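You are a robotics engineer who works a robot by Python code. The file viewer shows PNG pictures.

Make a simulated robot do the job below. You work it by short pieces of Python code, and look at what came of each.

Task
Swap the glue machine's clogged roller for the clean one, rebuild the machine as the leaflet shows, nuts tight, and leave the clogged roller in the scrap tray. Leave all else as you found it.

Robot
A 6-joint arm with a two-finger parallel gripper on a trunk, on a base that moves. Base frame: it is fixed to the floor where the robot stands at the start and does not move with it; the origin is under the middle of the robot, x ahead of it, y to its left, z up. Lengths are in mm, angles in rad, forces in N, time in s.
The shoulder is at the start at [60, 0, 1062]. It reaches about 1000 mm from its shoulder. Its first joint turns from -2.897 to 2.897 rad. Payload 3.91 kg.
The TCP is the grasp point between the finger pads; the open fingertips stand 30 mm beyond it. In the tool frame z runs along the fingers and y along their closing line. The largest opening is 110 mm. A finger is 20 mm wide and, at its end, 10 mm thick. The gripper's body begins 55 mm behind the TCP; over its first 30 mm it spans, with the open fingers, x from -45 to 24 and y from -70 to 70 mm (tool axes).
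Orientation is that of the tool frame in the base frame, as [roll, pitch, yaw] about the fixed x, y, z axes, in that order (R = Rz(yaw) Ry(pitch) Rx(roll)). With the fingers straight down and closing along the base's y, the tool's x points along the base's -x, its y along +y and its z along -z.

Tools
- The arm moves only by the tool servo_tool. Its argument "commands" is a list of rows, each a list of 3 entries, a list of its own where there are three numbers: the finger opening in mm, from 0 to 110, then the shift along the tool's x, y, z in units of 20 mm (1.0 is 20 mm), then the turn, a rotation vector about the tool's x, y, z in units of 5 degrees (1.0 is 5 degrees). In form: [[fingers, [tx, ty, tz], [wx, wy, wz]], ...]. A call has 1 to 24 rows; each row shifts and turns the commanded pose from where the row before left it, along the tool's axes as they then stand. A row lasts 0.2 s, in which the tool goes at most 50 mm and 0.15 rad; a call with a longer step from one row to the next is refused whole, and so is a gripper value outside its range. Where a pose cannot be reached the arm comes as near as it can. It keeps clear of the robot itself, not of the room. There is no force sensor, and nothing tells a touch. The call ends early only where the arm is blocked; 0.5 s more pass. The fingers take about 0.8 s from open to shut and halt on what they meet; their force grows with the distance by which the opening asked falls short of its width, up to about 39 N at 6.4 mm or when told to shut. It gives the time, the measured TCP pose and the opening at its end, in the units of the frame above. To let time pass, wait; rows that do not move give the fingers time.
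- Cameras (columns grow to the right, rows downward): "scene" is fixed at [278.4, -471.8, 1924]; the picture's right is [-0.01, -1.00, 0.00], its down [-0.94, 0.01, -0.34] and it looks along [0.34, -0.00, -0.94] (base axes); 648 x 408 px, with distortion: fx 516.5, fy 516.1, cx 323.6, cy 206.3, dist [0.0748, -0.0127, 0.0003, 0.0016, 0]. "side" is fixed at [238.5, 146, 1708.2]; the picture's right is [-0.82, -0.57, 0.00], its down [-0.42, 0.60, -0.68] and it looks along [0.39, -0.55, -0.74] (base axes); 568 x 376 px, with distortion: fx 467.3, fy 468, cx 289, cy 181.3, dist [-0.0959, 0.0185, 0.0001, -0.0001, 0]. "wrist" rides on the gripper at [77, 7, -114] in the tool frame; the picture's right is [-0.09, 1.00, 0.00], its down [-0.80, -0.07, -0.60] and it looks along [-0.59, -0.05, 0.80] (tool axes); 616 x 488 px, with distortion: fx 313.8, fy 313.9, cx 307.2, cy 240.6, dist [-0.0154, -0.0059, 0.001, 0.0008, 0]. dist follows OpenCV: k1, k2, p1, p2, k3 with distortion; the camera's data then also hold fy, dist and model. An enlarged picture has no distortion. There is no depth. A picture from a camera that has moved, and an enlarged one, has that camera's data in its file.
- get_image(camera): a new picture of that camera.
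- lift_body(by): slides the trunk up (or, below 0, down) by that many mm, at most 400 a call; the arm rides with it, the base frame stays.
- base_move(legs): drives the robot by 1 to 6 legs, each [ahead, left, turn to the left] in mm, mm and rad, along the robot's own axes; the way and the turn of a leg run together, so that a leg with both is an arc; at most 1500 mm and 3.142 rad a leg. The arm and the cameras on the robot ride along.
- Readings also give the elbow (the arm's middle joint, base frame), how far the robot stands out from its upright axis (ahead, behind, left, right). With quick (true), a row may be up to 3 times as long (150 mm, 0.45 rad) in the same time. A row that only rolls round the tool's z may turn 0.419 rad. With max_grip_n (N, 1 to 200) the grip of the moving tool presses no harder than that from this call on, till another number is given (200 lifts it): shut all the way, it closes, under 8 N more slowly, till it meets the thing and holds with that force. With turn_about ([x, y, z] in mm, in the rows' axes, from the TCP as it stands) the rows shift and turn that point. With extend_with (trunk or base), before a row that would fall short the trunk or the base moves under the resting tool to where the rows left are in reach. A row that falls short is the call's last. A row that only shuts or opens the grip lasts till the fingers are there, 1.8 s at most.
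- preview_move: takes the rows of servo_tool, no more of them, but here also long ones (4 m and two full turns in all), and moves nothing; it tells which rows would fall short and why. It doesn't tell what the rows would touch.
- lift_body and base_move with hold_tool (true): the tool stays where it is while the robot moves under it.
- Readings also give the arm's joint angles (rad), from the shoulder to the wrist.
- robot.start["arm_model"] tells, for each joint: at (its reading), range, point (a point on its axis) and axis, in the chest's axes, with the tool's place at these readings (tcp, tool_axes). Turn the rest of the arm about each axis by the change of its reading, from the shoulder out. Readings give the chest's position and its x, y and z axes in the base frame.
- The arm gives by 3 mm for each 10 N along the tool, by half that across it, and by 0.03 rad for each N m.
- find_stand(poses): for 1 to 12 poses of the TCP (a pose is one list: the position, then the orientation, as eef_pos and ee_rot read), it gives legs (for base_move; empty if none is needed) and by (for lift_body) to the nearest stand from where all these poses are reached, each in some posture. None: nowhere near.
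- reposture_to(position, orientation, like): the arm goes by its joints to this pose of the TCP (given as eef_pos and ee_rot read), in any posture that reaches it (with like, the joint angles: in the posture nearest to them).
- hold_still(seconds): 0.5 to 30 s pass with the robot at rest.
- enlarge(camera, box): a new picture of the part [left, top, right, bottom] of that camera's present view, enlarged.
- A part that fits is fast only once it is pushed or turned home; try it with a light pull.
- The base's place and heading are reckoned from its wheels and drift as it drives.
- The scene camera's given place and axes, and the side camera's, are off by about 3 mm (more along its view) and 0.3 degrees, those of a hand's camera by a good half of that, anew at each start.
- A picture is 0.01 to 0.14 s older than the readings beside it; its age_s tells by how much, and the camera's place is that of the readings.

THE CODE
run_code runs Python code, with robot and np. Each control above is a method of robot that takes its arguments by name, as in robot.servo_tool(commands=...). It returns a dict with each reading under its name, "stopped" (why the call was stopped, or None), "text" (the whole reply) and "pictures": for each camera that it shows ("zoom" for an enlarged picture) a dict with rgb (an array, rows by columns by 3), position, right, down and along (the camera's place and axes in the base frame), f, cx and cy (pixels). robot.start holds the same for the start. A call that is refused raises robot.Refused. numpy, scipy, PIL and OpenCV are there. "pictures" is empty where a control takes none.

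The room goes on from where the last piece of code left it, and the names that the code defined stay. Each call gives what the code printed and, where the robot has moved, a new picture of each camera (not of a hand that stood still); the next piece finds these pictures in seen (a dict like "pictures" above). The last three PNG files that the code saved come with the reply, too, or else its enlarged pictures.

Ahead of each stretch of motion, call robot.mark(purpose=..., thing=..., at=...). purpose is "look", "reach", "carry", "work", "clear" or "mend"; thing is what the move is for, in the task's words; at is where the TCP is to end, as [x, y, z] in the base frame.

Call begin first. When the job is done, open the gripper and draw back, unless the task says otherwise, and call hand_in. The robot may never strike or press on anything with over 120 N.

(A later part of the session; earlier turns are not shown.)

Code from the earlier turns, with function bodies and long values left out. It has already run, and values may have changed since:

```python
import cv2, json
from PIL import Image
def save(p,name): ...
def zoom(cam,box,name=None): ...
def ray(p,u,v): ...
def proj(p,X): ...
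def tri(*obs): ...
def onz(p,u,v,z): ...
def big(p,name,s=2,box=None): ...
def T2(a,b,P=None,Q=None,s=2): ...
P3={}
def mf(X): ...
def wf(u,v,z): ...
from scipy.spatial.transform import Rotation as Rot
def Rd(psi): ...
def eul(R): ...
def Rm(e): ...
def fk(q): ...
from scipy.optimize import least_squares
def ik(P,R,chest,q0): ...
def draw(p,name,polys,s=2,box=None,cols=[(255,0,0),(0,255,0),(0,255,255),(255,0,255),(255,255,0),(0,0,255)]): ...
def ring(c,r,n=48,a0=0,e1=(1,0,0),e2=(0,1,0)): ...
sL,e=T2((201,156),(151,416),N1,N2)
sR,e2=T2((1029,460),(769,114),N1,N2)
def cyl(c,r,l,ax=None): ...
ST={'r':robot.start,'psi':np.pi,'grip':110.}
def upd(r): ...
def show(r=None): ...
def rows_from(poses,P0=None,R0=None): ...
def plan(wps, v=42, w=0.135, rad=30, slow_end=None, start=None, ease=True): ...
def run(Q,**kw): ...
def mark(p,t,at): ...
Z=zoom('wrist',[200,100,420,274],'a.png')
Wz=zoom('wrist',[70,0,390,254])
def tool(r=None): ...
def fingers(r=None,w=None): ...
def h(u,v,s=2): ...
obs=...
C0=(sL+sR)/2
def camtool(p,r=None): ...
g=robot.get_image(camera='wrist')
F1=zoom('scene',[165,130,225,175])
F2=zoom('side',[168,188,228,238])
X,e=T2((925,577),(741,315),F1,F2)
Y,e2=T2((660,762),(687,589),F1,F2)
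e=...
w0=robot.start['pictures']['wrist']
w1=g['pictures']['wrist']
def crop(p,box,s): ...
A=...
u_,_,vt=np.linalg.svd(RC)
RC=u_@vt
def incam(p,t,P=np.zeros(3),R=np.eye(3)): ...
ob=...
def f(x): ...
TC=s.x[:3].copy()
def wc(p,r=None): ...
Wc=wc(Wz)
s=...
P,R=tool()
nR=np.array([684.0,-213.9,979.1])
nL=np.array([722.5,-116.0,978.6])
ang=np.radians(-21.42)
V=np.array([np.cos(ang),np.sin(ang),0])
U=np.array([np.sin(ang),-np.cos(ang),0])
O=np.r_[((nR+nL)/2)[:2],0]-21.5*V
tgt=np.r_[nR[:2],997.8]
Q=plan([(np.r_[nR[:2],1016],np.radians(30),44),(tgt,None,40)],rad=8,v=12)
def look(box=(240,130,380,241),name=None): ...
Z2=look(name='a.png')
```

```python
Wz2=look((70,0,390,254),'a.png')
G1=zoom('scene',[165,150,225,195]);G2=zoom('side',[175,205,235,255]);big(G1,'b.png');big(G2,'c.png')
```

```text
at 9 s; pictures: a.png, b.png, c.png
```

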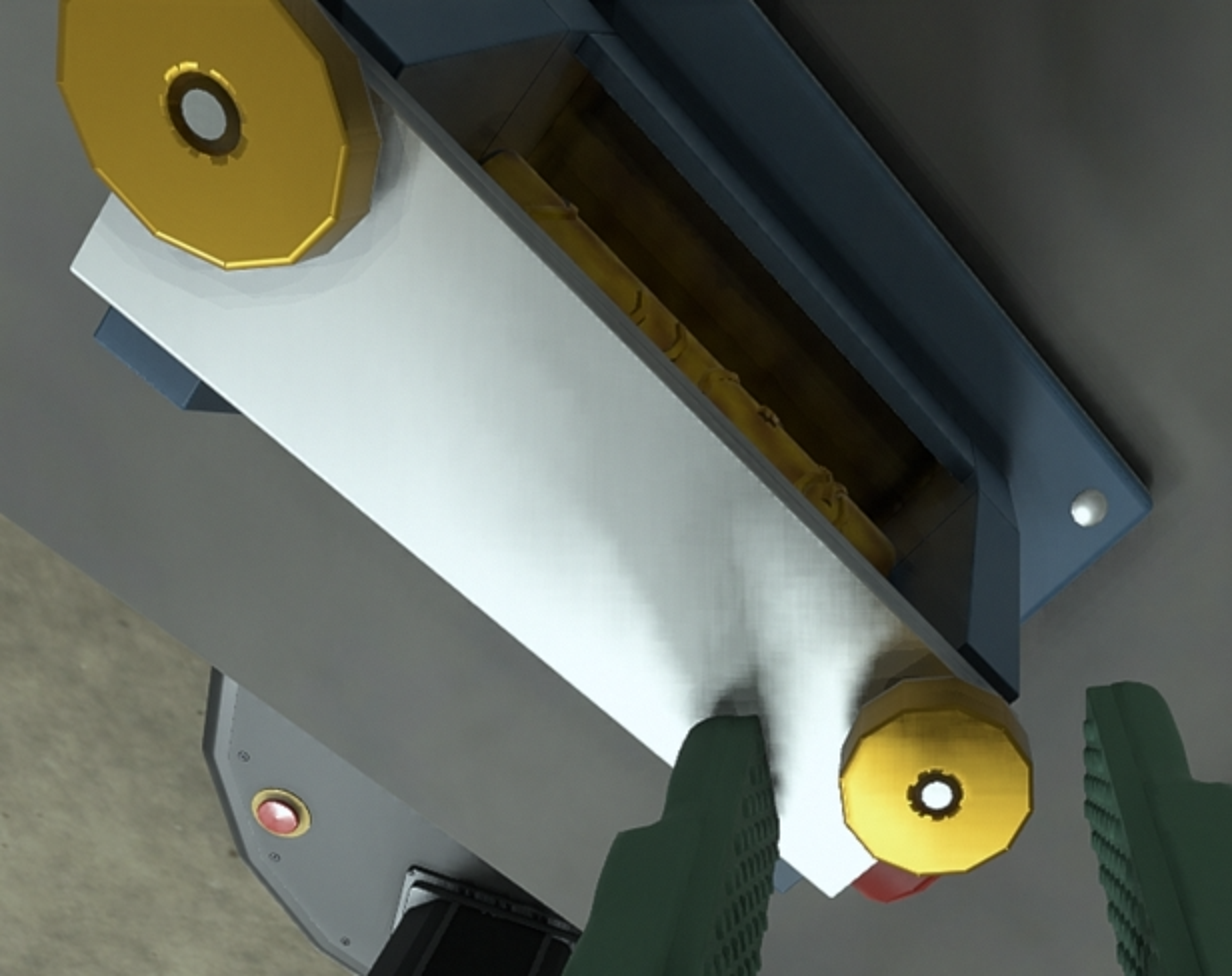

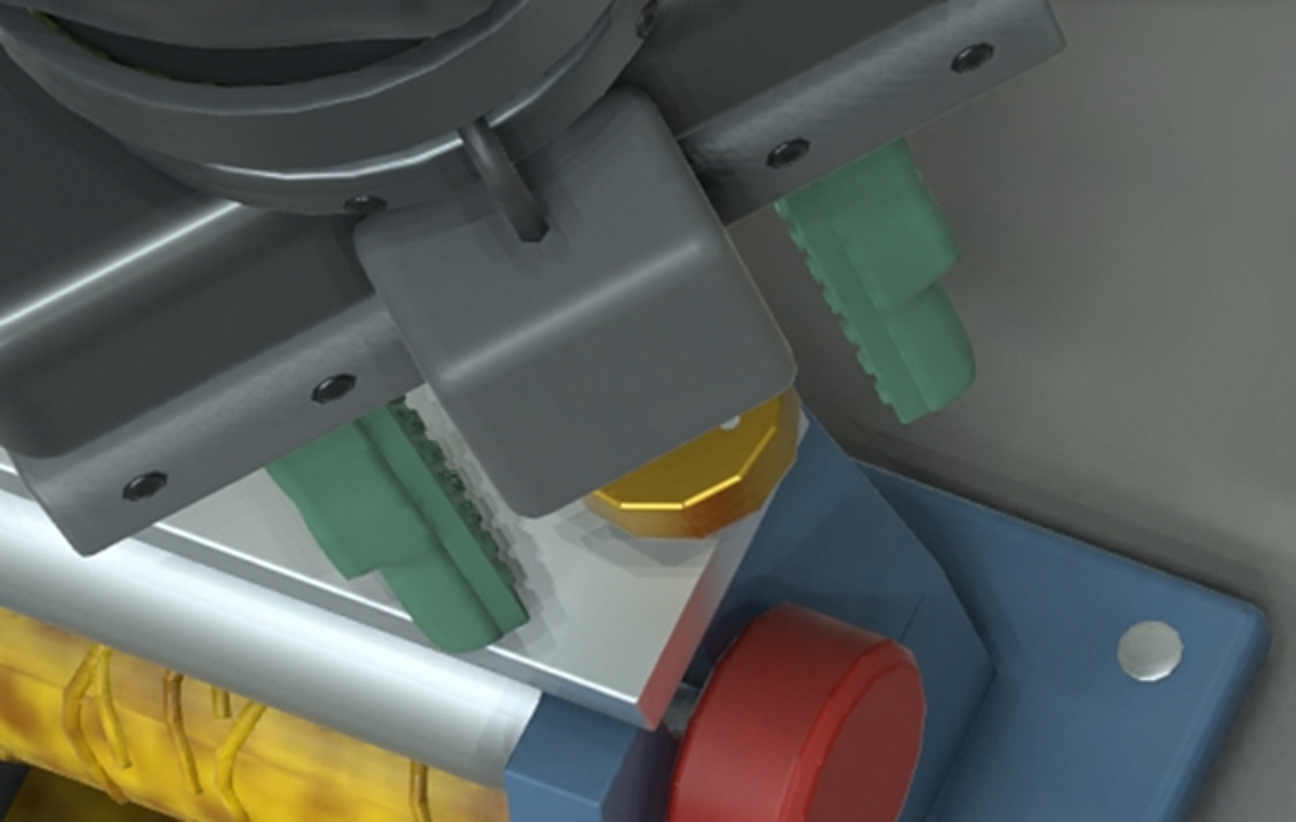

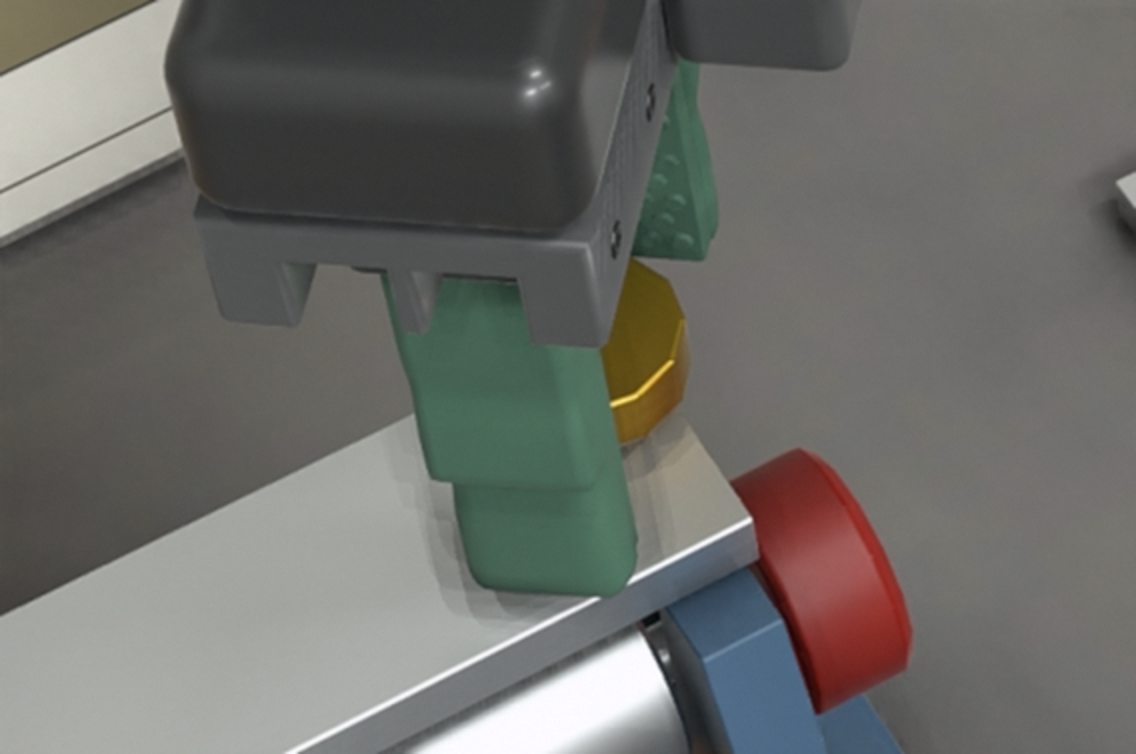

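```python
X2,e=T2((906,424),(705,261),G1,G2);print('tip corner rel. nut (fixed cams)',X2-sR,e,'moved',X2-X)
for a,b,a0,b0 in [((144,486),(616,239),(111,622),(625,287)),((333,388),(650,102),(305,524),(663,151))]:
    print('screw moved',T2(a,b,G1,G2)[0]-T2(a0,b0,F1,F2)[0])
P,R=tool();print('TCP from fixed cams',nR+(X2-sR)-R@[-9.5,23.1,30])
Rz=Rot.from_rotvec([0,0,np.radians(0.2)]).as_matrix()
def f2a(Xf): return Rz@(np.array(Xf)-sR)+nR
MP={k:f2a(v) for k,v in P3.items()};MP['studR']=nR.copy();MP['studL']=f2a(sL);MP['rivBR']=f2a([714.93,-247.74,844.5])
def pnp(obs,P0,R0,rs=0.003,px=0.7):
    def f(x):
        R=Rot.from_rotvec(x[3:]).as_matrix()@R0
        return np.concatenate([(proj(incam(p,TC,P0+x[:3],R),X)[0]-q)/px for p,X,q in obs]+[x[3:]/rs,x[:3]/10])
    s=least_squares(f,np.zeros(6),x_scale=[1,1,1,.005,.005,.005]);return P0+s.x[:3],Rot.from_rotvec(s.x[3:]).as_matrix()@R0,s.fun*px
names=['studL','studR','rivBR','plateFL','plateFR','cheekL_top_outer_front','cheekL_top_inner_front']
o1=[(Wz,MP[k],q) for k,(_,q) in zip(names,obs)]
o2=[(Wz2,MP[k],h(*q)) for k,q in zip(names,[(204,114),(936,794),(1088,508),(70,268),(833,897),(94,334),(184,409)])]
for o,P0,R0 in ((o1,np.array([695.9,-217.5,1023.9]),Rm([3.137,0.005,0.522])),(o2,P,R)):
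    for rs in (1e-4,0.003):
        Pp,Rp,res=pnp(o,P0,R0,rs);print(Pp,Rp[:,2]*1000,np.degrees(np.arctan2(Rp[1,0],Rp[0,0])),'nut in tool',Rp.T@(nR-Pp),res[:-6])
```

```text
tip corner rel. nut (fixed cams) [  1.78 -24.66 -11.99] [0.4818479748177092, 0.4818479748179428] moved [-13.82   6.62 -26.45]
screw moved [-13.2    3.07 -26.17]
screw moved [-13.     3.15 -26.23]
TCP from fixed cams [ 682.32 -213.81  997.1 ]
[ 696.17 -217.32 1023.82] [  -2.03   -6.49 -999.98] 29.908287381666202 nut in tool [-8.62 -9.24 44.72] [-1.78  0.36 -1.94  1.82  1.   -2.71  1.21  0.44  0.02  1.78  1.91 -0.88
  0.16 -1.56]
[ 695.54 -217.01 1024.02] [   5.88  -10.46 -999.93] 29.852222378051913 nut in tool [-8.45 -8.98 44.82] [-1.2  -0.22 -1.16  1.13 -0.35 -2.01  1.02  0.56  0.46  1.78  1.48 -0.47
 -0.18 -1.16]
[ 683.49 -213.43  997.76] [    0.23    -0.37 -1000.  ] 30.309425060979148 nut in tool [ 0.2   0.65 18.66] [-2.52  0.84 -1.99  2.4   1.74 -3.59  2.06  0.52 -0.36  1.81  1.89 -1.52
  0.23 -1.76]
[ 682.95 -213.17  997.91] [  11.15   -5.35 -999.92] 30.242889938249796 nut in tool [ 0.41  0.97 18.83] [-1.52 -0.07 -0.9   1.35 -0.41 -2.39  1.77  0.69  0.23  1.87  1.22 -0.9
 -0.32 -1.13]
at 9 s; pictures: none, as the robot has not moved
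```

```python
def servo(rows,**kw):
    r=upd(robot.servo_tool(commands=[[float(g),[float(x)/20 for x in t],[float(x)/5 for x in w]] for g,t,w in rows],**kw));ST['grip']=rows[-1][0]
    if r['stopped']: print('STOP',r['stopped'])
    return r
z3=[0,0,0]
def rollrows(deg,g,step=22,ramp=(6,12)):
    # deg>0: anticlockwise from above
    a=abs(deg);r=list(ramp)+list(ramp[::-1]) if a>2*sum(ramp)+step/2 else []
    n=int(np.ceil((a-sum(r))/step));mid=[(a-sum(r))/n]*n
    seq=(list(ramp)+mid+list(ramp[::-1])) if r else mid
    return [(g,z3,[0,0,-np.sign(deg)*x]) for x in seq]
mark('work','right nut',np.r_[nR[:2],998])
r=servo([(34,[0.6,0.9,0],z3),(0,z3,z3)]);show()
Za=look(name='a.png')
r=servo(rollrows(120,0,step=18,ramp=(4,8,12)));show()
Zb=look(name='b.png');Wb=look((0,0,616,300),'c.png')
```

```text
t 9.8 pos [ 683.9 -215.1  995.9] mf [ 53.75  21.8  995.9 ] psi 30.25 zaxis [    2.     6. -1000.] grip 25.7 q [0.103, 0.621, 0.0, 1.518, 0.014, 0.997, 2.505] stopped None
t 12.1 pos [ 684.2 -214.9  996.2] mf [ 53.46  22.01 996.2 ] psi 150.06 zaxis [   -0.     2. -1000.] grip 25.7 q [0.099, 0.621, 0.0, 1.517, 0.007, 0.998, 0.422] stopped None
at 12 s; pictures: scene, wrist, side, a.png, b.png, c.png
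```

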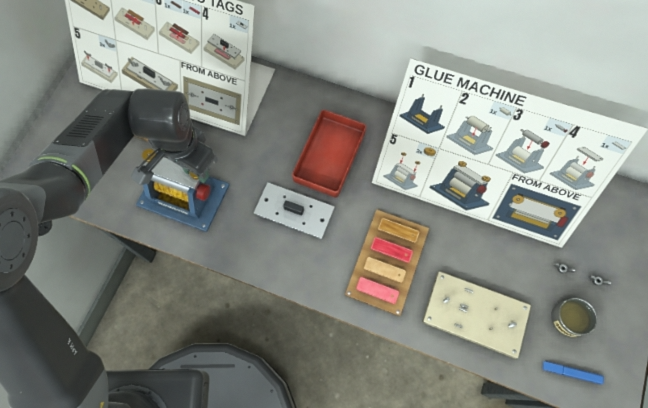

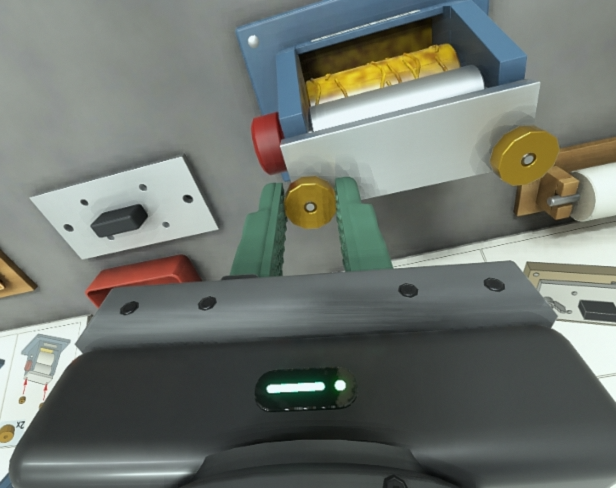

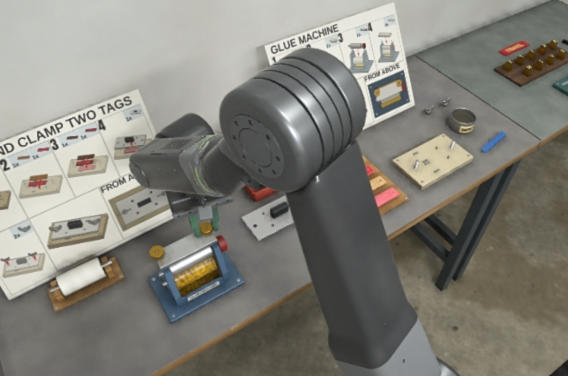

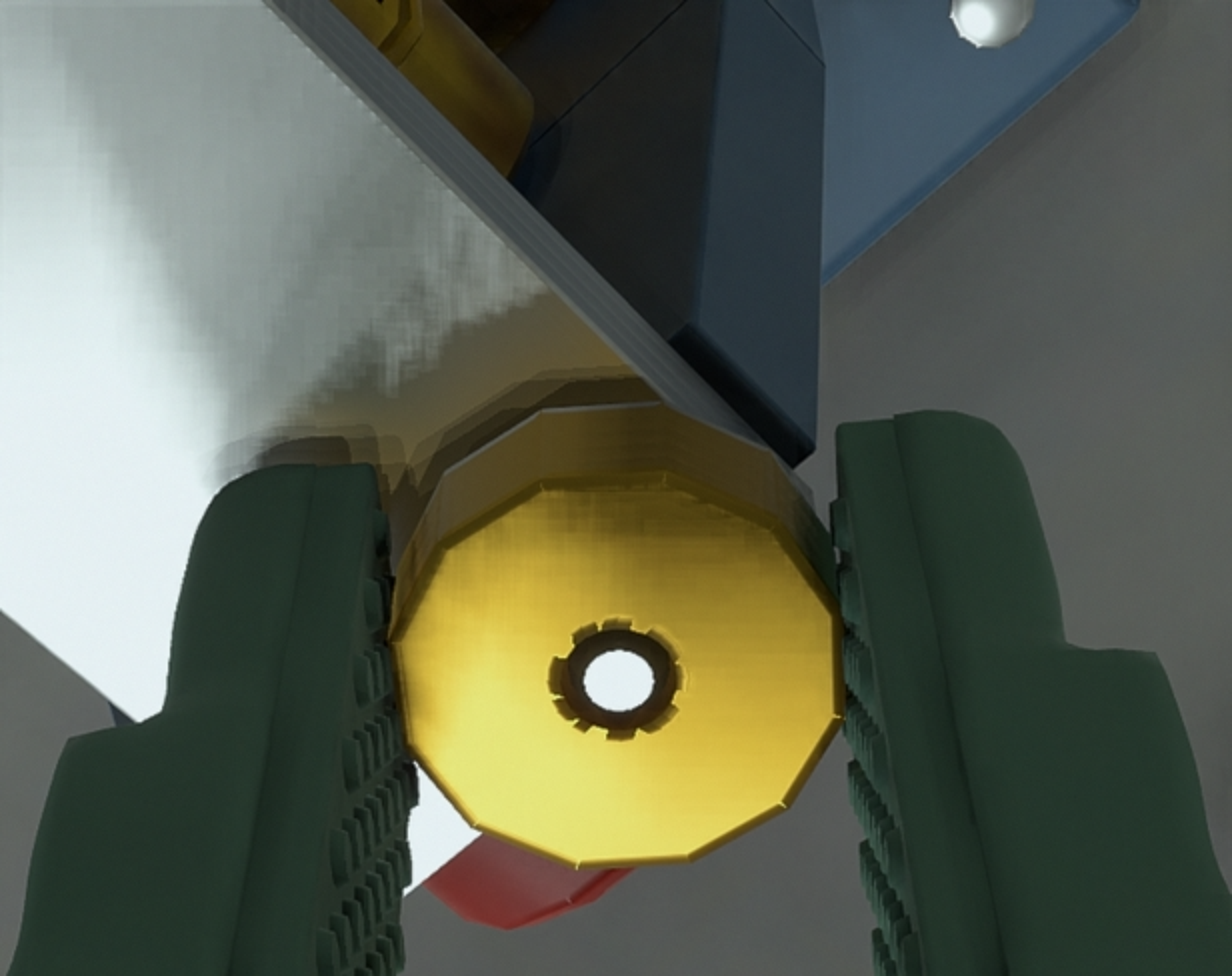

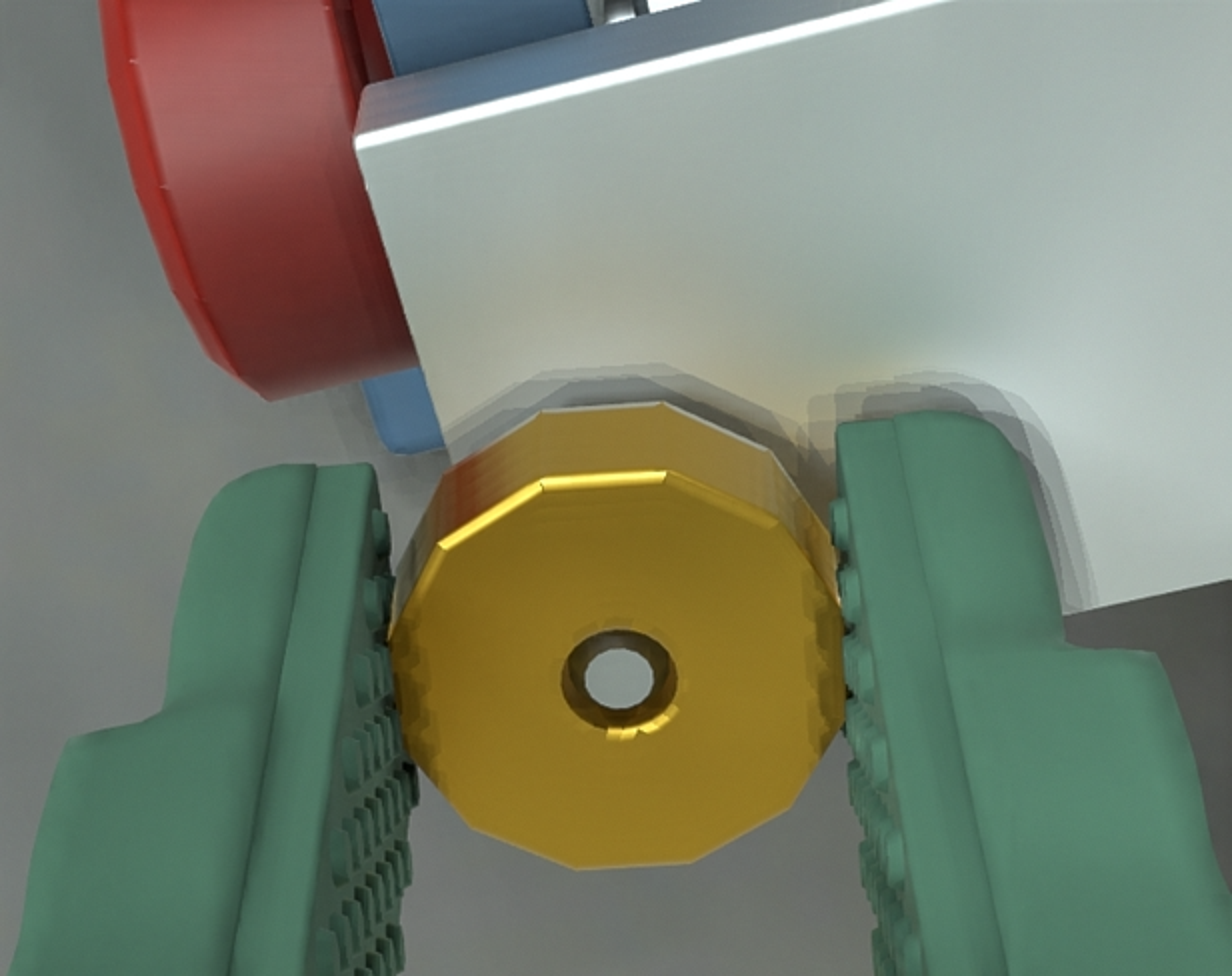

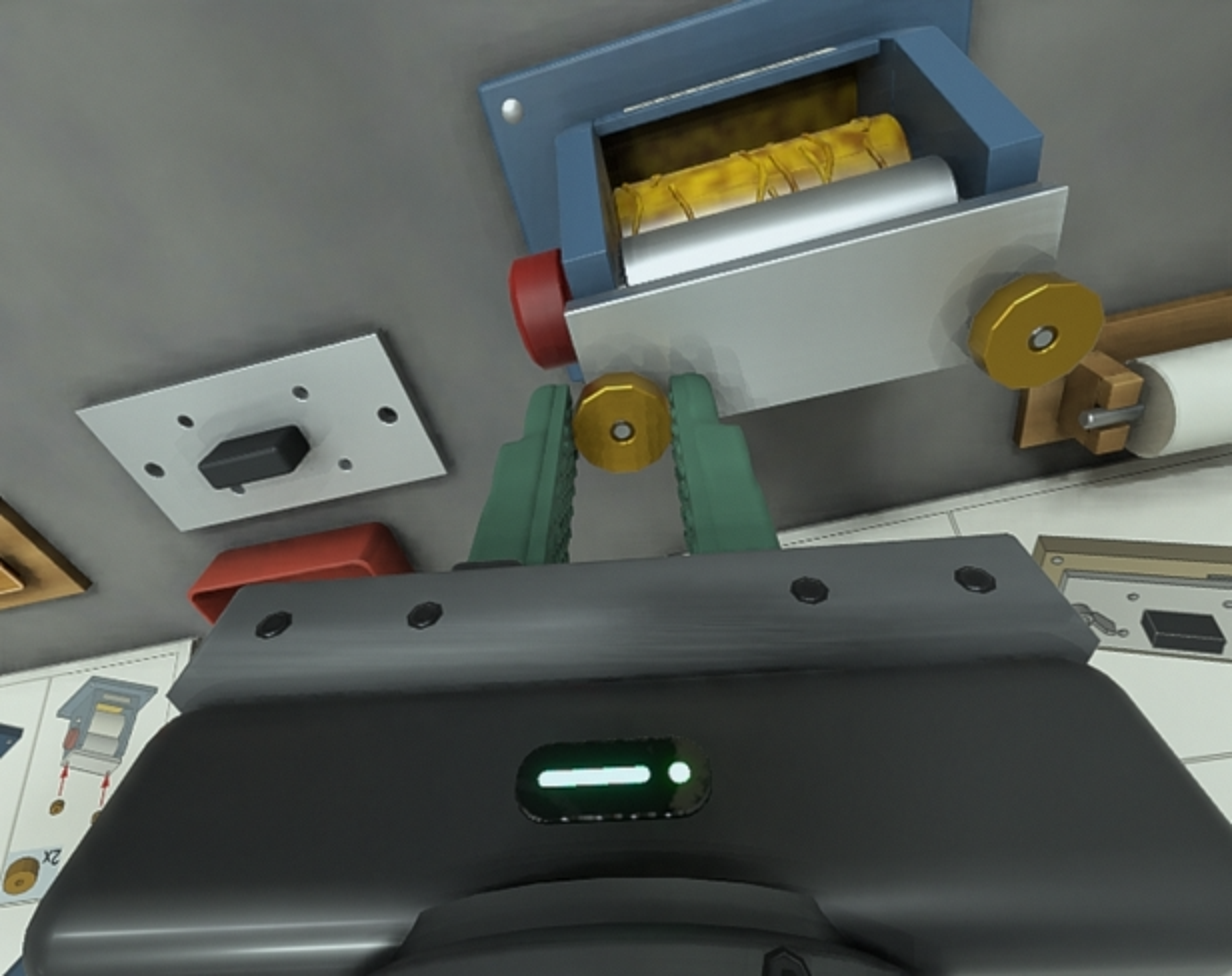

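```python
REC={'Za':Za,'Zb':Zb,'Wb':Wb,'Wb_r':ST['r']}
rr=rollrows(174,0)
r=servo([(0,[0,0,-1.5],[0,0,-6])]+rr);show()
Zc=look(name='a.png');Wc2=look((0,0,616,300),'b.png');REC['Wc']=Wc2;REC['Wc_r']=ST['r'];print(r["joints allow a turn about the tool's z of"])
```

```text
t 14.8 pos [ 684.5 -212.8  997.1] mf [ 51.39  21.52 997.1 ] psi 330.38 zaxis [   -1.     2. -1000.] grip 25.7 q [0.101, 0.62, 0.0, 1.52, 0.009, 0.997, -2.728] stopped None
[5.585, -0.175]
at 15 s; pictures: scene, wrist, side, a.png, b.png
```

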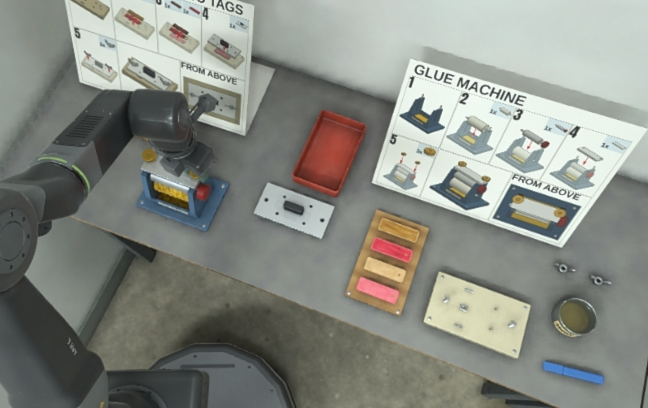

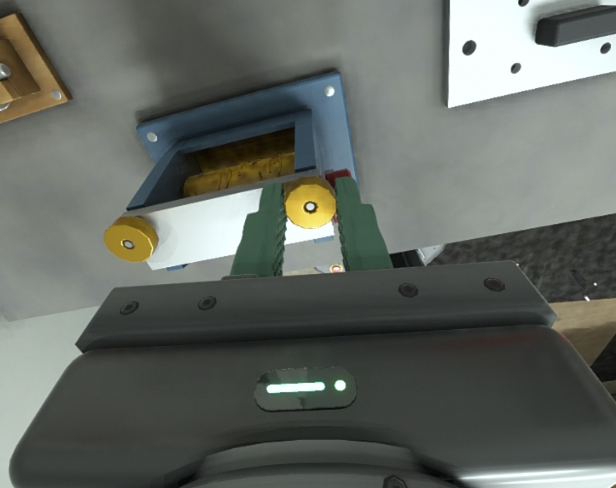

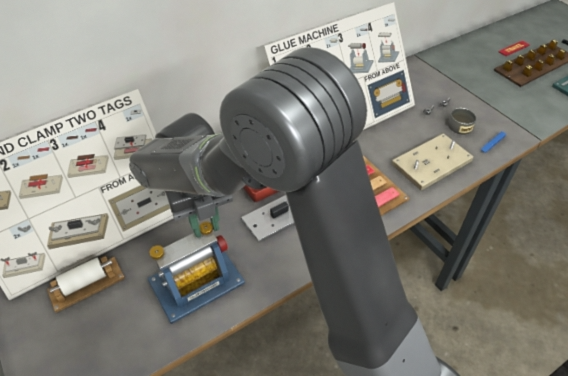

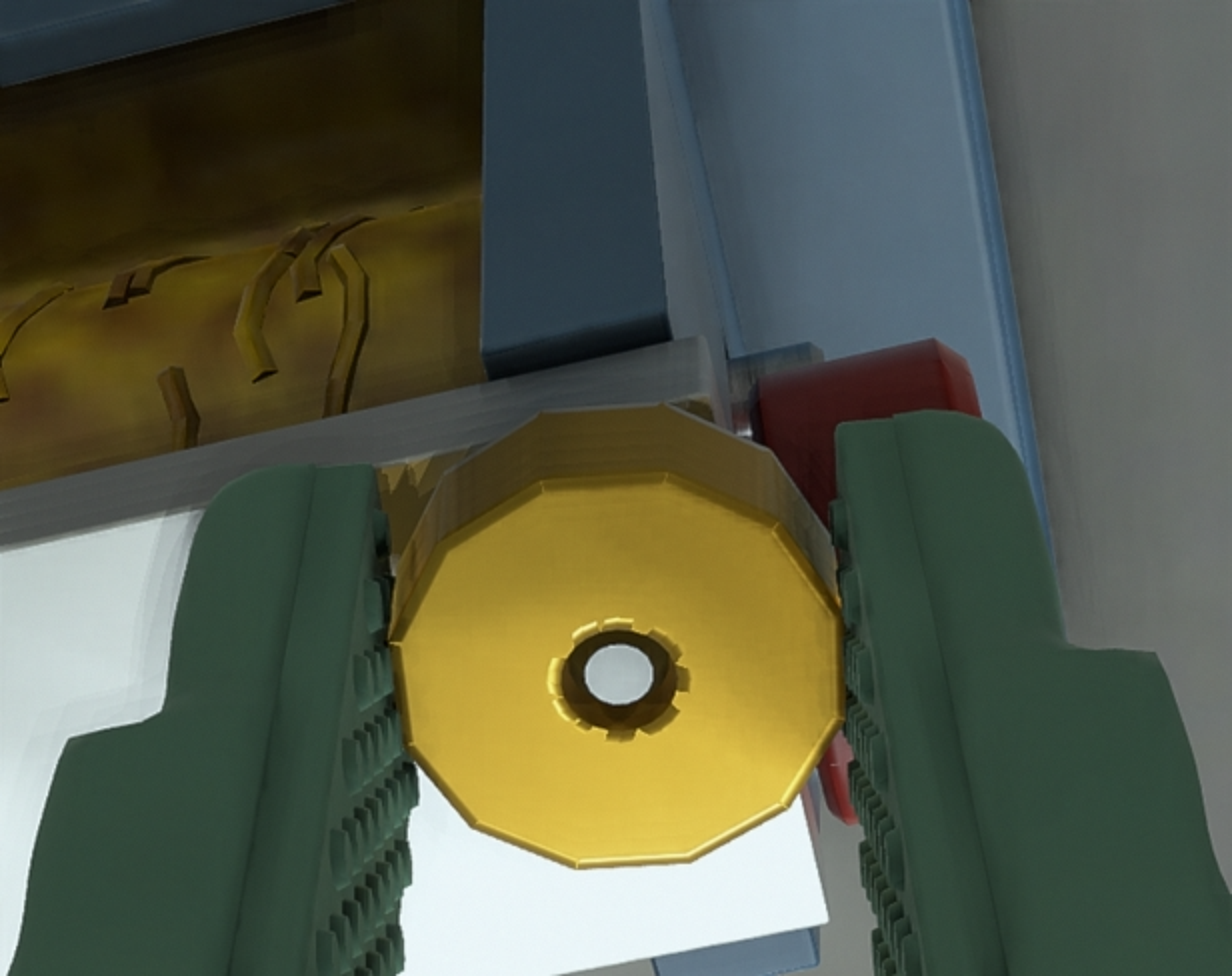

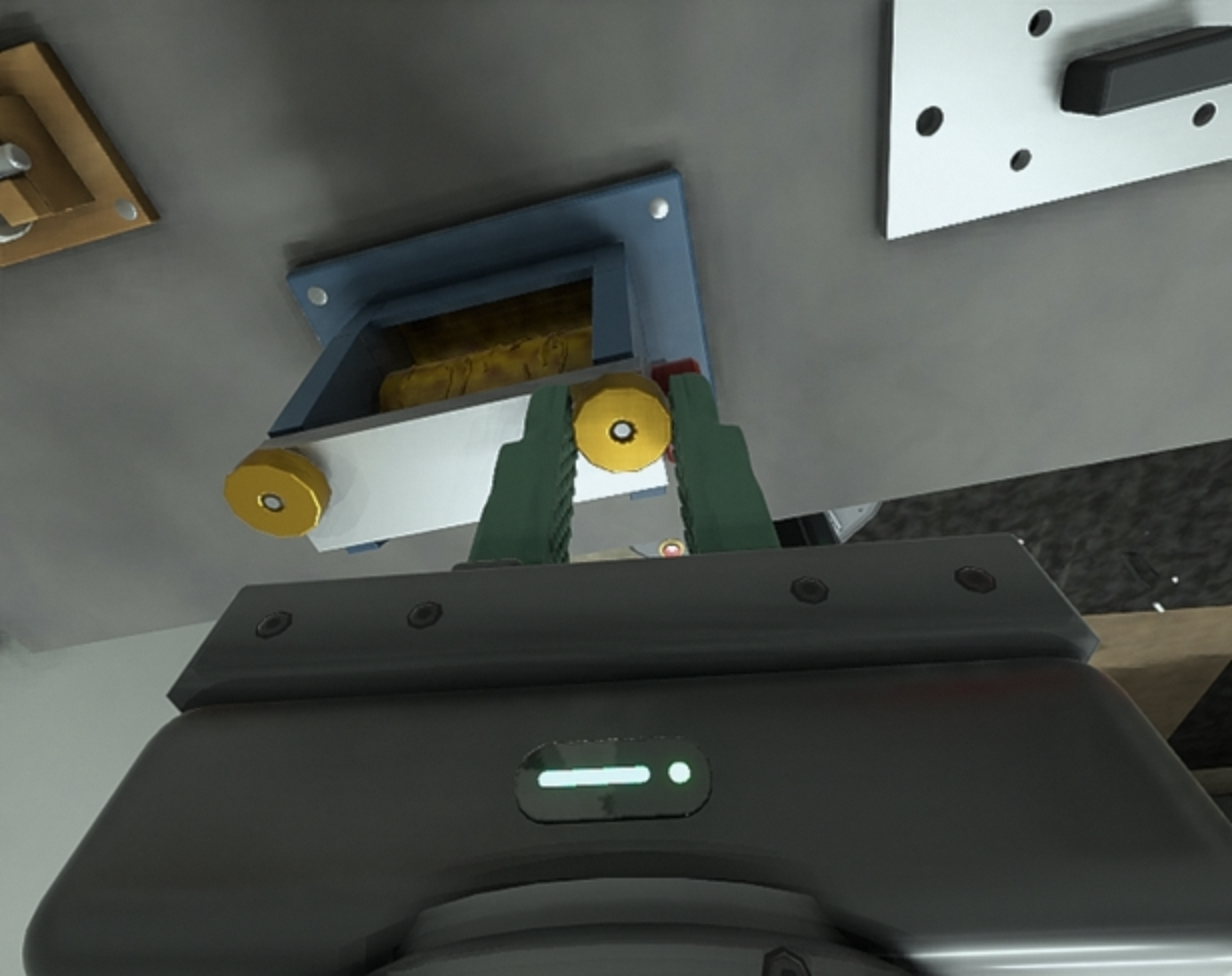

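```python
def blob(p,c=(309,338),rad=26,ret=False):
    im=np.asarray(p['rgb']).astype(float);y,x=np.mgrid[:im.shape[0],:im.shape[1]]
    b=im[...,2];m=((x-c[0])**2+(y-c[1])**2<rad**2)
    th=b[m].max()*0.6
    n,l,st,ce=cv2.connectedComponentsWithStats(((b>th)&m).astype(np.uint8))
    i=1+np.argmax(st[1:,4]);return ce[i],st[i,4]
for k in (Za,Zb,Zc): print(*blob(k))
def stroke(back,fwd,pull=2.5,down=0):
    rows=[(35,[0,0,down],z3)] if down else [(35,z3,z3)]
    rows+=[(35,z3,z3)]+rollrows(-back,35,step=23.5,ramp=(12,))+[(0,z3,z3)]
    r=servo(rows)
    if r['stopped']: return r
    rows=[(0,[0,0,-pull],[0,0,-6])]+rollrows(fwd-6,0,step=23,ramp=(14,))
    r=servo(rows);show();return r
r=stroke(300.2,309,down=0.3)
Zd=look(name='a.png');print(*blob(Zd))
```

```text
[308.99 339.94] 820
[309.2 338.7] 803
[309.05 336.83] 786
t 22.9 pos [ 682.2 -214.7  998.6] mf [ 54.    20.07 998.6 ] psi 338.86 zaxis [   -1.    -0. -1000.] grip 24.0 q [0.099, 0.618, 0.0, 1.517, 0.007, 1.002, -2.873] stopped None
[308.79 328.56] 787
at 23 s; pictures: scene, wrist, side, a.png
```

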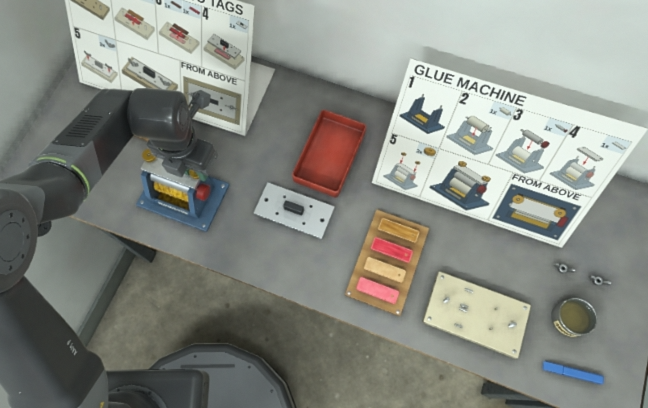

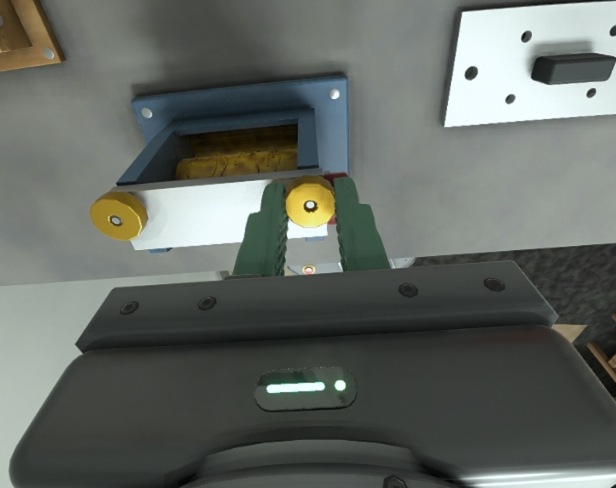

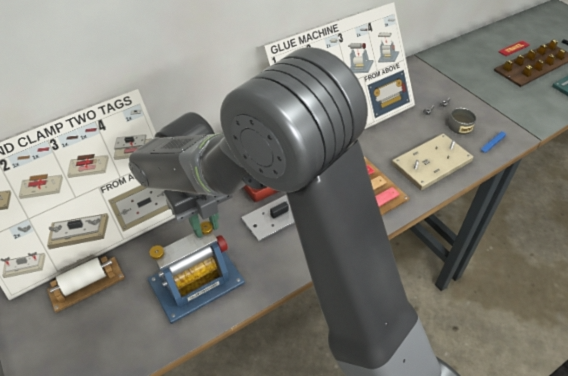

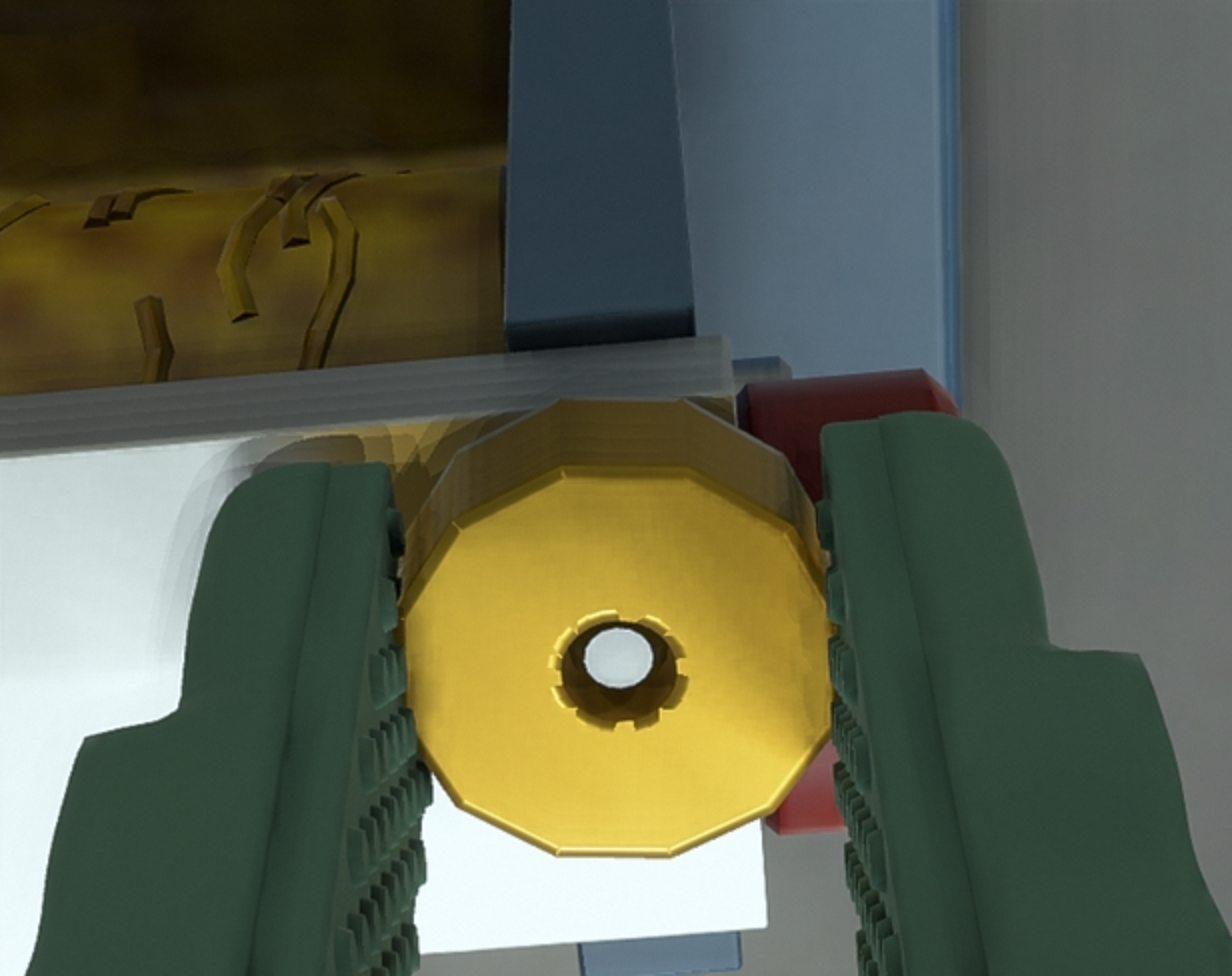

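```python
def stroke(back,fwd,pull=2.5,down=1.6,c=(309,330)):
    rows=[(35,z3,z3),(35,[0,0,down],[0,0,7])]+rollrows(-(back-7),35,step=23.5,ramp=(14,))+[(0,z3,z3)]
    r=servo(rows)
    if r['stopped']: return None
    A=look();g0=r['grip_width']
    rows=[(0,[0,0,-pull],[0,0,-6])]+rollrows(fwd-6,0,step=23,ramp=(14,))
    r=servo(rows);show();B=look()
    a,b=blob(A,c),blob(B,c);print('grip',g0,a,b,'rise px',a[0][1]-b[0][1])
    return A,B
A,B=stroke(332,332)
big(A,'a.png');big(B,'b.png')
```

```text
t 31.3 pos [ 683.5 -214.7  999.7] mf [ 53.53  21.28 999.7 ] psi 339.14 zaxis [   -1.    -0. -1000.] grip 25.9 q [0.099, 0.616, 0.0, 1.518, 0.007, 1.0, -2.878] stopped None
grip 25.9 (array([308.83, 330.32]), np.int32(800)) (array([308.83, 325.49]), np.int32(773)) rise px 4.837289780077583
at 31 s; pictures: scene, wrist, side, a.png, b.png
```

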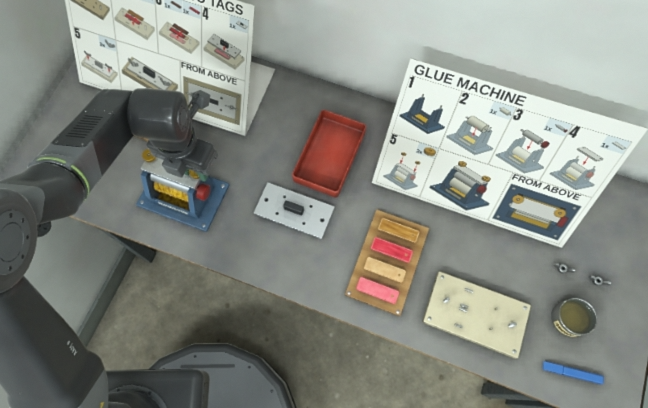

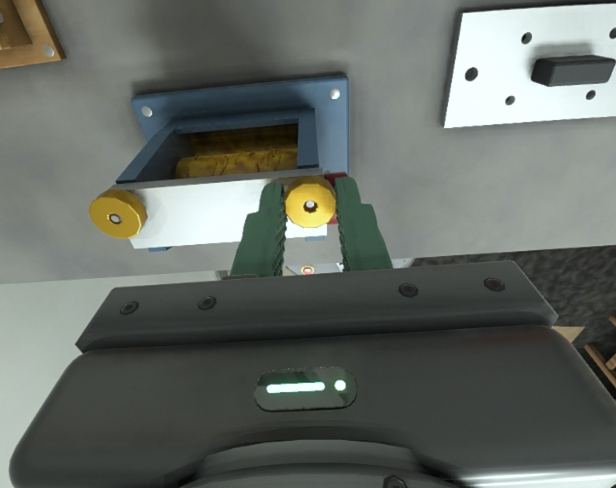

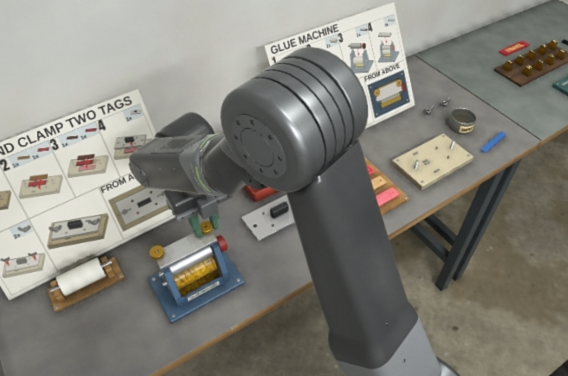

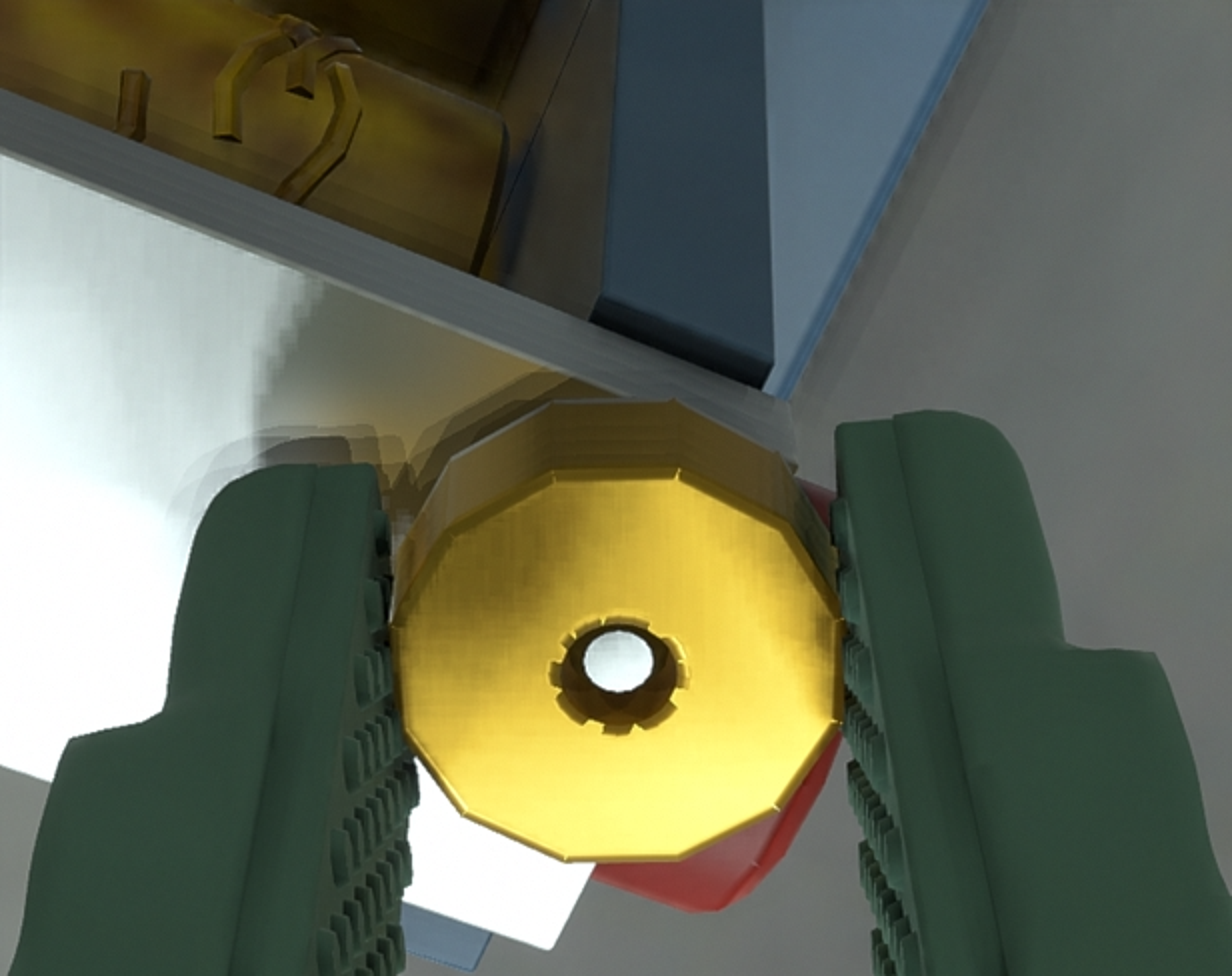

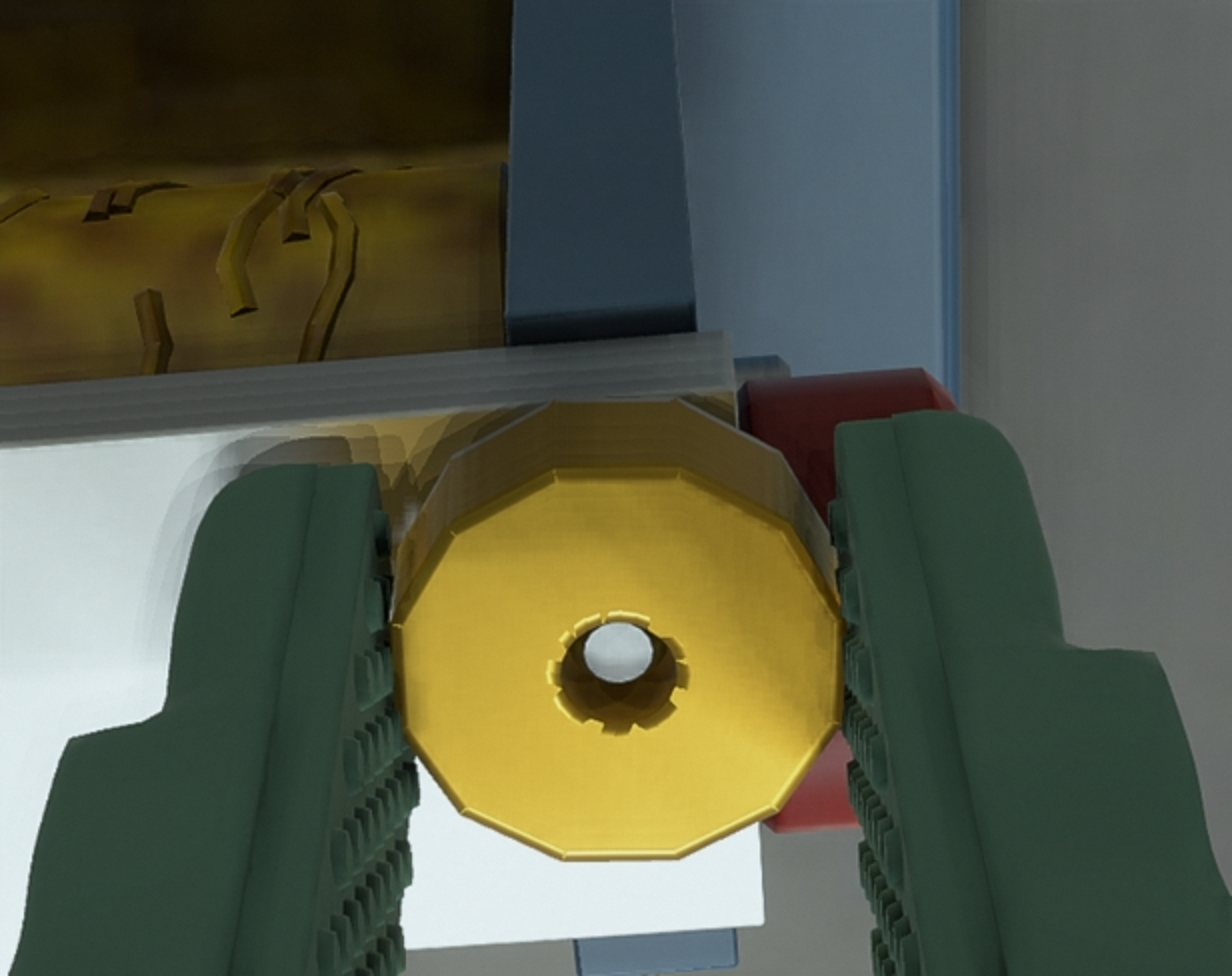

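```python
def studpix(Xw,size=60,rad=40):
    r=ST['r'];c=proj(wc(w0,r),Xw)[0];b=[int(c[0]-size),int(c[1]-size*.79),int(c[0]+size),int(c[1]+size*.79)]
    sh=np.array([max(0,-b[0])-max(0,b[2]-616),max(0,-b[1])-max(0,b[3]-488)]);b=[int(b[0]+sh[0]),int(b[1]+sh[1]),int(b[2]+sh[0]),int(b[3]+sh[1])]
    p=look(b);c=proj(p,Xw)[0];ce,a=blob(p,c,rad);return p,ce,a
def height(other):
    p,ce,a=studpix(other);o,d=ray(incam(p,TC),*ce)
    t=np.roots([d[:2]@d[:2],2*o[:2]@d[:2],o[:2]@o[:2]-105.3**2]).max();return 979.1+(o+t*d)[2],int(a)
H=[height(nL)];print(H)
for i in range(2):
    A,B=stroke(331,331,c=(309,325));H.append(height(nL));print(H[-1],H[-1][0]-H[-2][0])
    if H[-1][0]-H[-2][0]>1.6 or ST['r']['stopped']: break
big(B,'b.png')
```

```text
[(np.float64(1000.7110219989901), 902)]
t 39.8 pos [ 683.  -215.2  999.1] mf [ 54.17  21.   999.1 ] psi 338.92 zaxis [   -0.     2. -1000.] grip 25.3 q [0.101, 0.616, 0.0, 1.515, 0.01, 1.005, -2.876] stopped None
grip 25.3 (array([309.04, 329.3 ]), np.int32(784)) (array([308.46, 325.89]), np.int32(641)) rise px 3.4171714317552073
(np.float64(1001.5629781743637), 754) 0.8519561753736298
t 48.6 pos [ 684.  -214.6 1003.4] mf [  53.25   21.71 1003.4 ] psi 338.97 zaxis [   -4.    -0. -1000.] grip 24.2 q [0.098, 0.614, 0.0, 1.513, 0.005, 1.014, -2.873] stopped None
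grip 24.6 (array([308.89, 323.47]), np.int32(695)) (array([305.22, 315.54]), np.int32(206)) rise px 7.9316686456659795
(np.float64(1004.3702476390656), 888) 2.8072694647019034
at 49 s; pictures: scene, wrist, side, b.png
```

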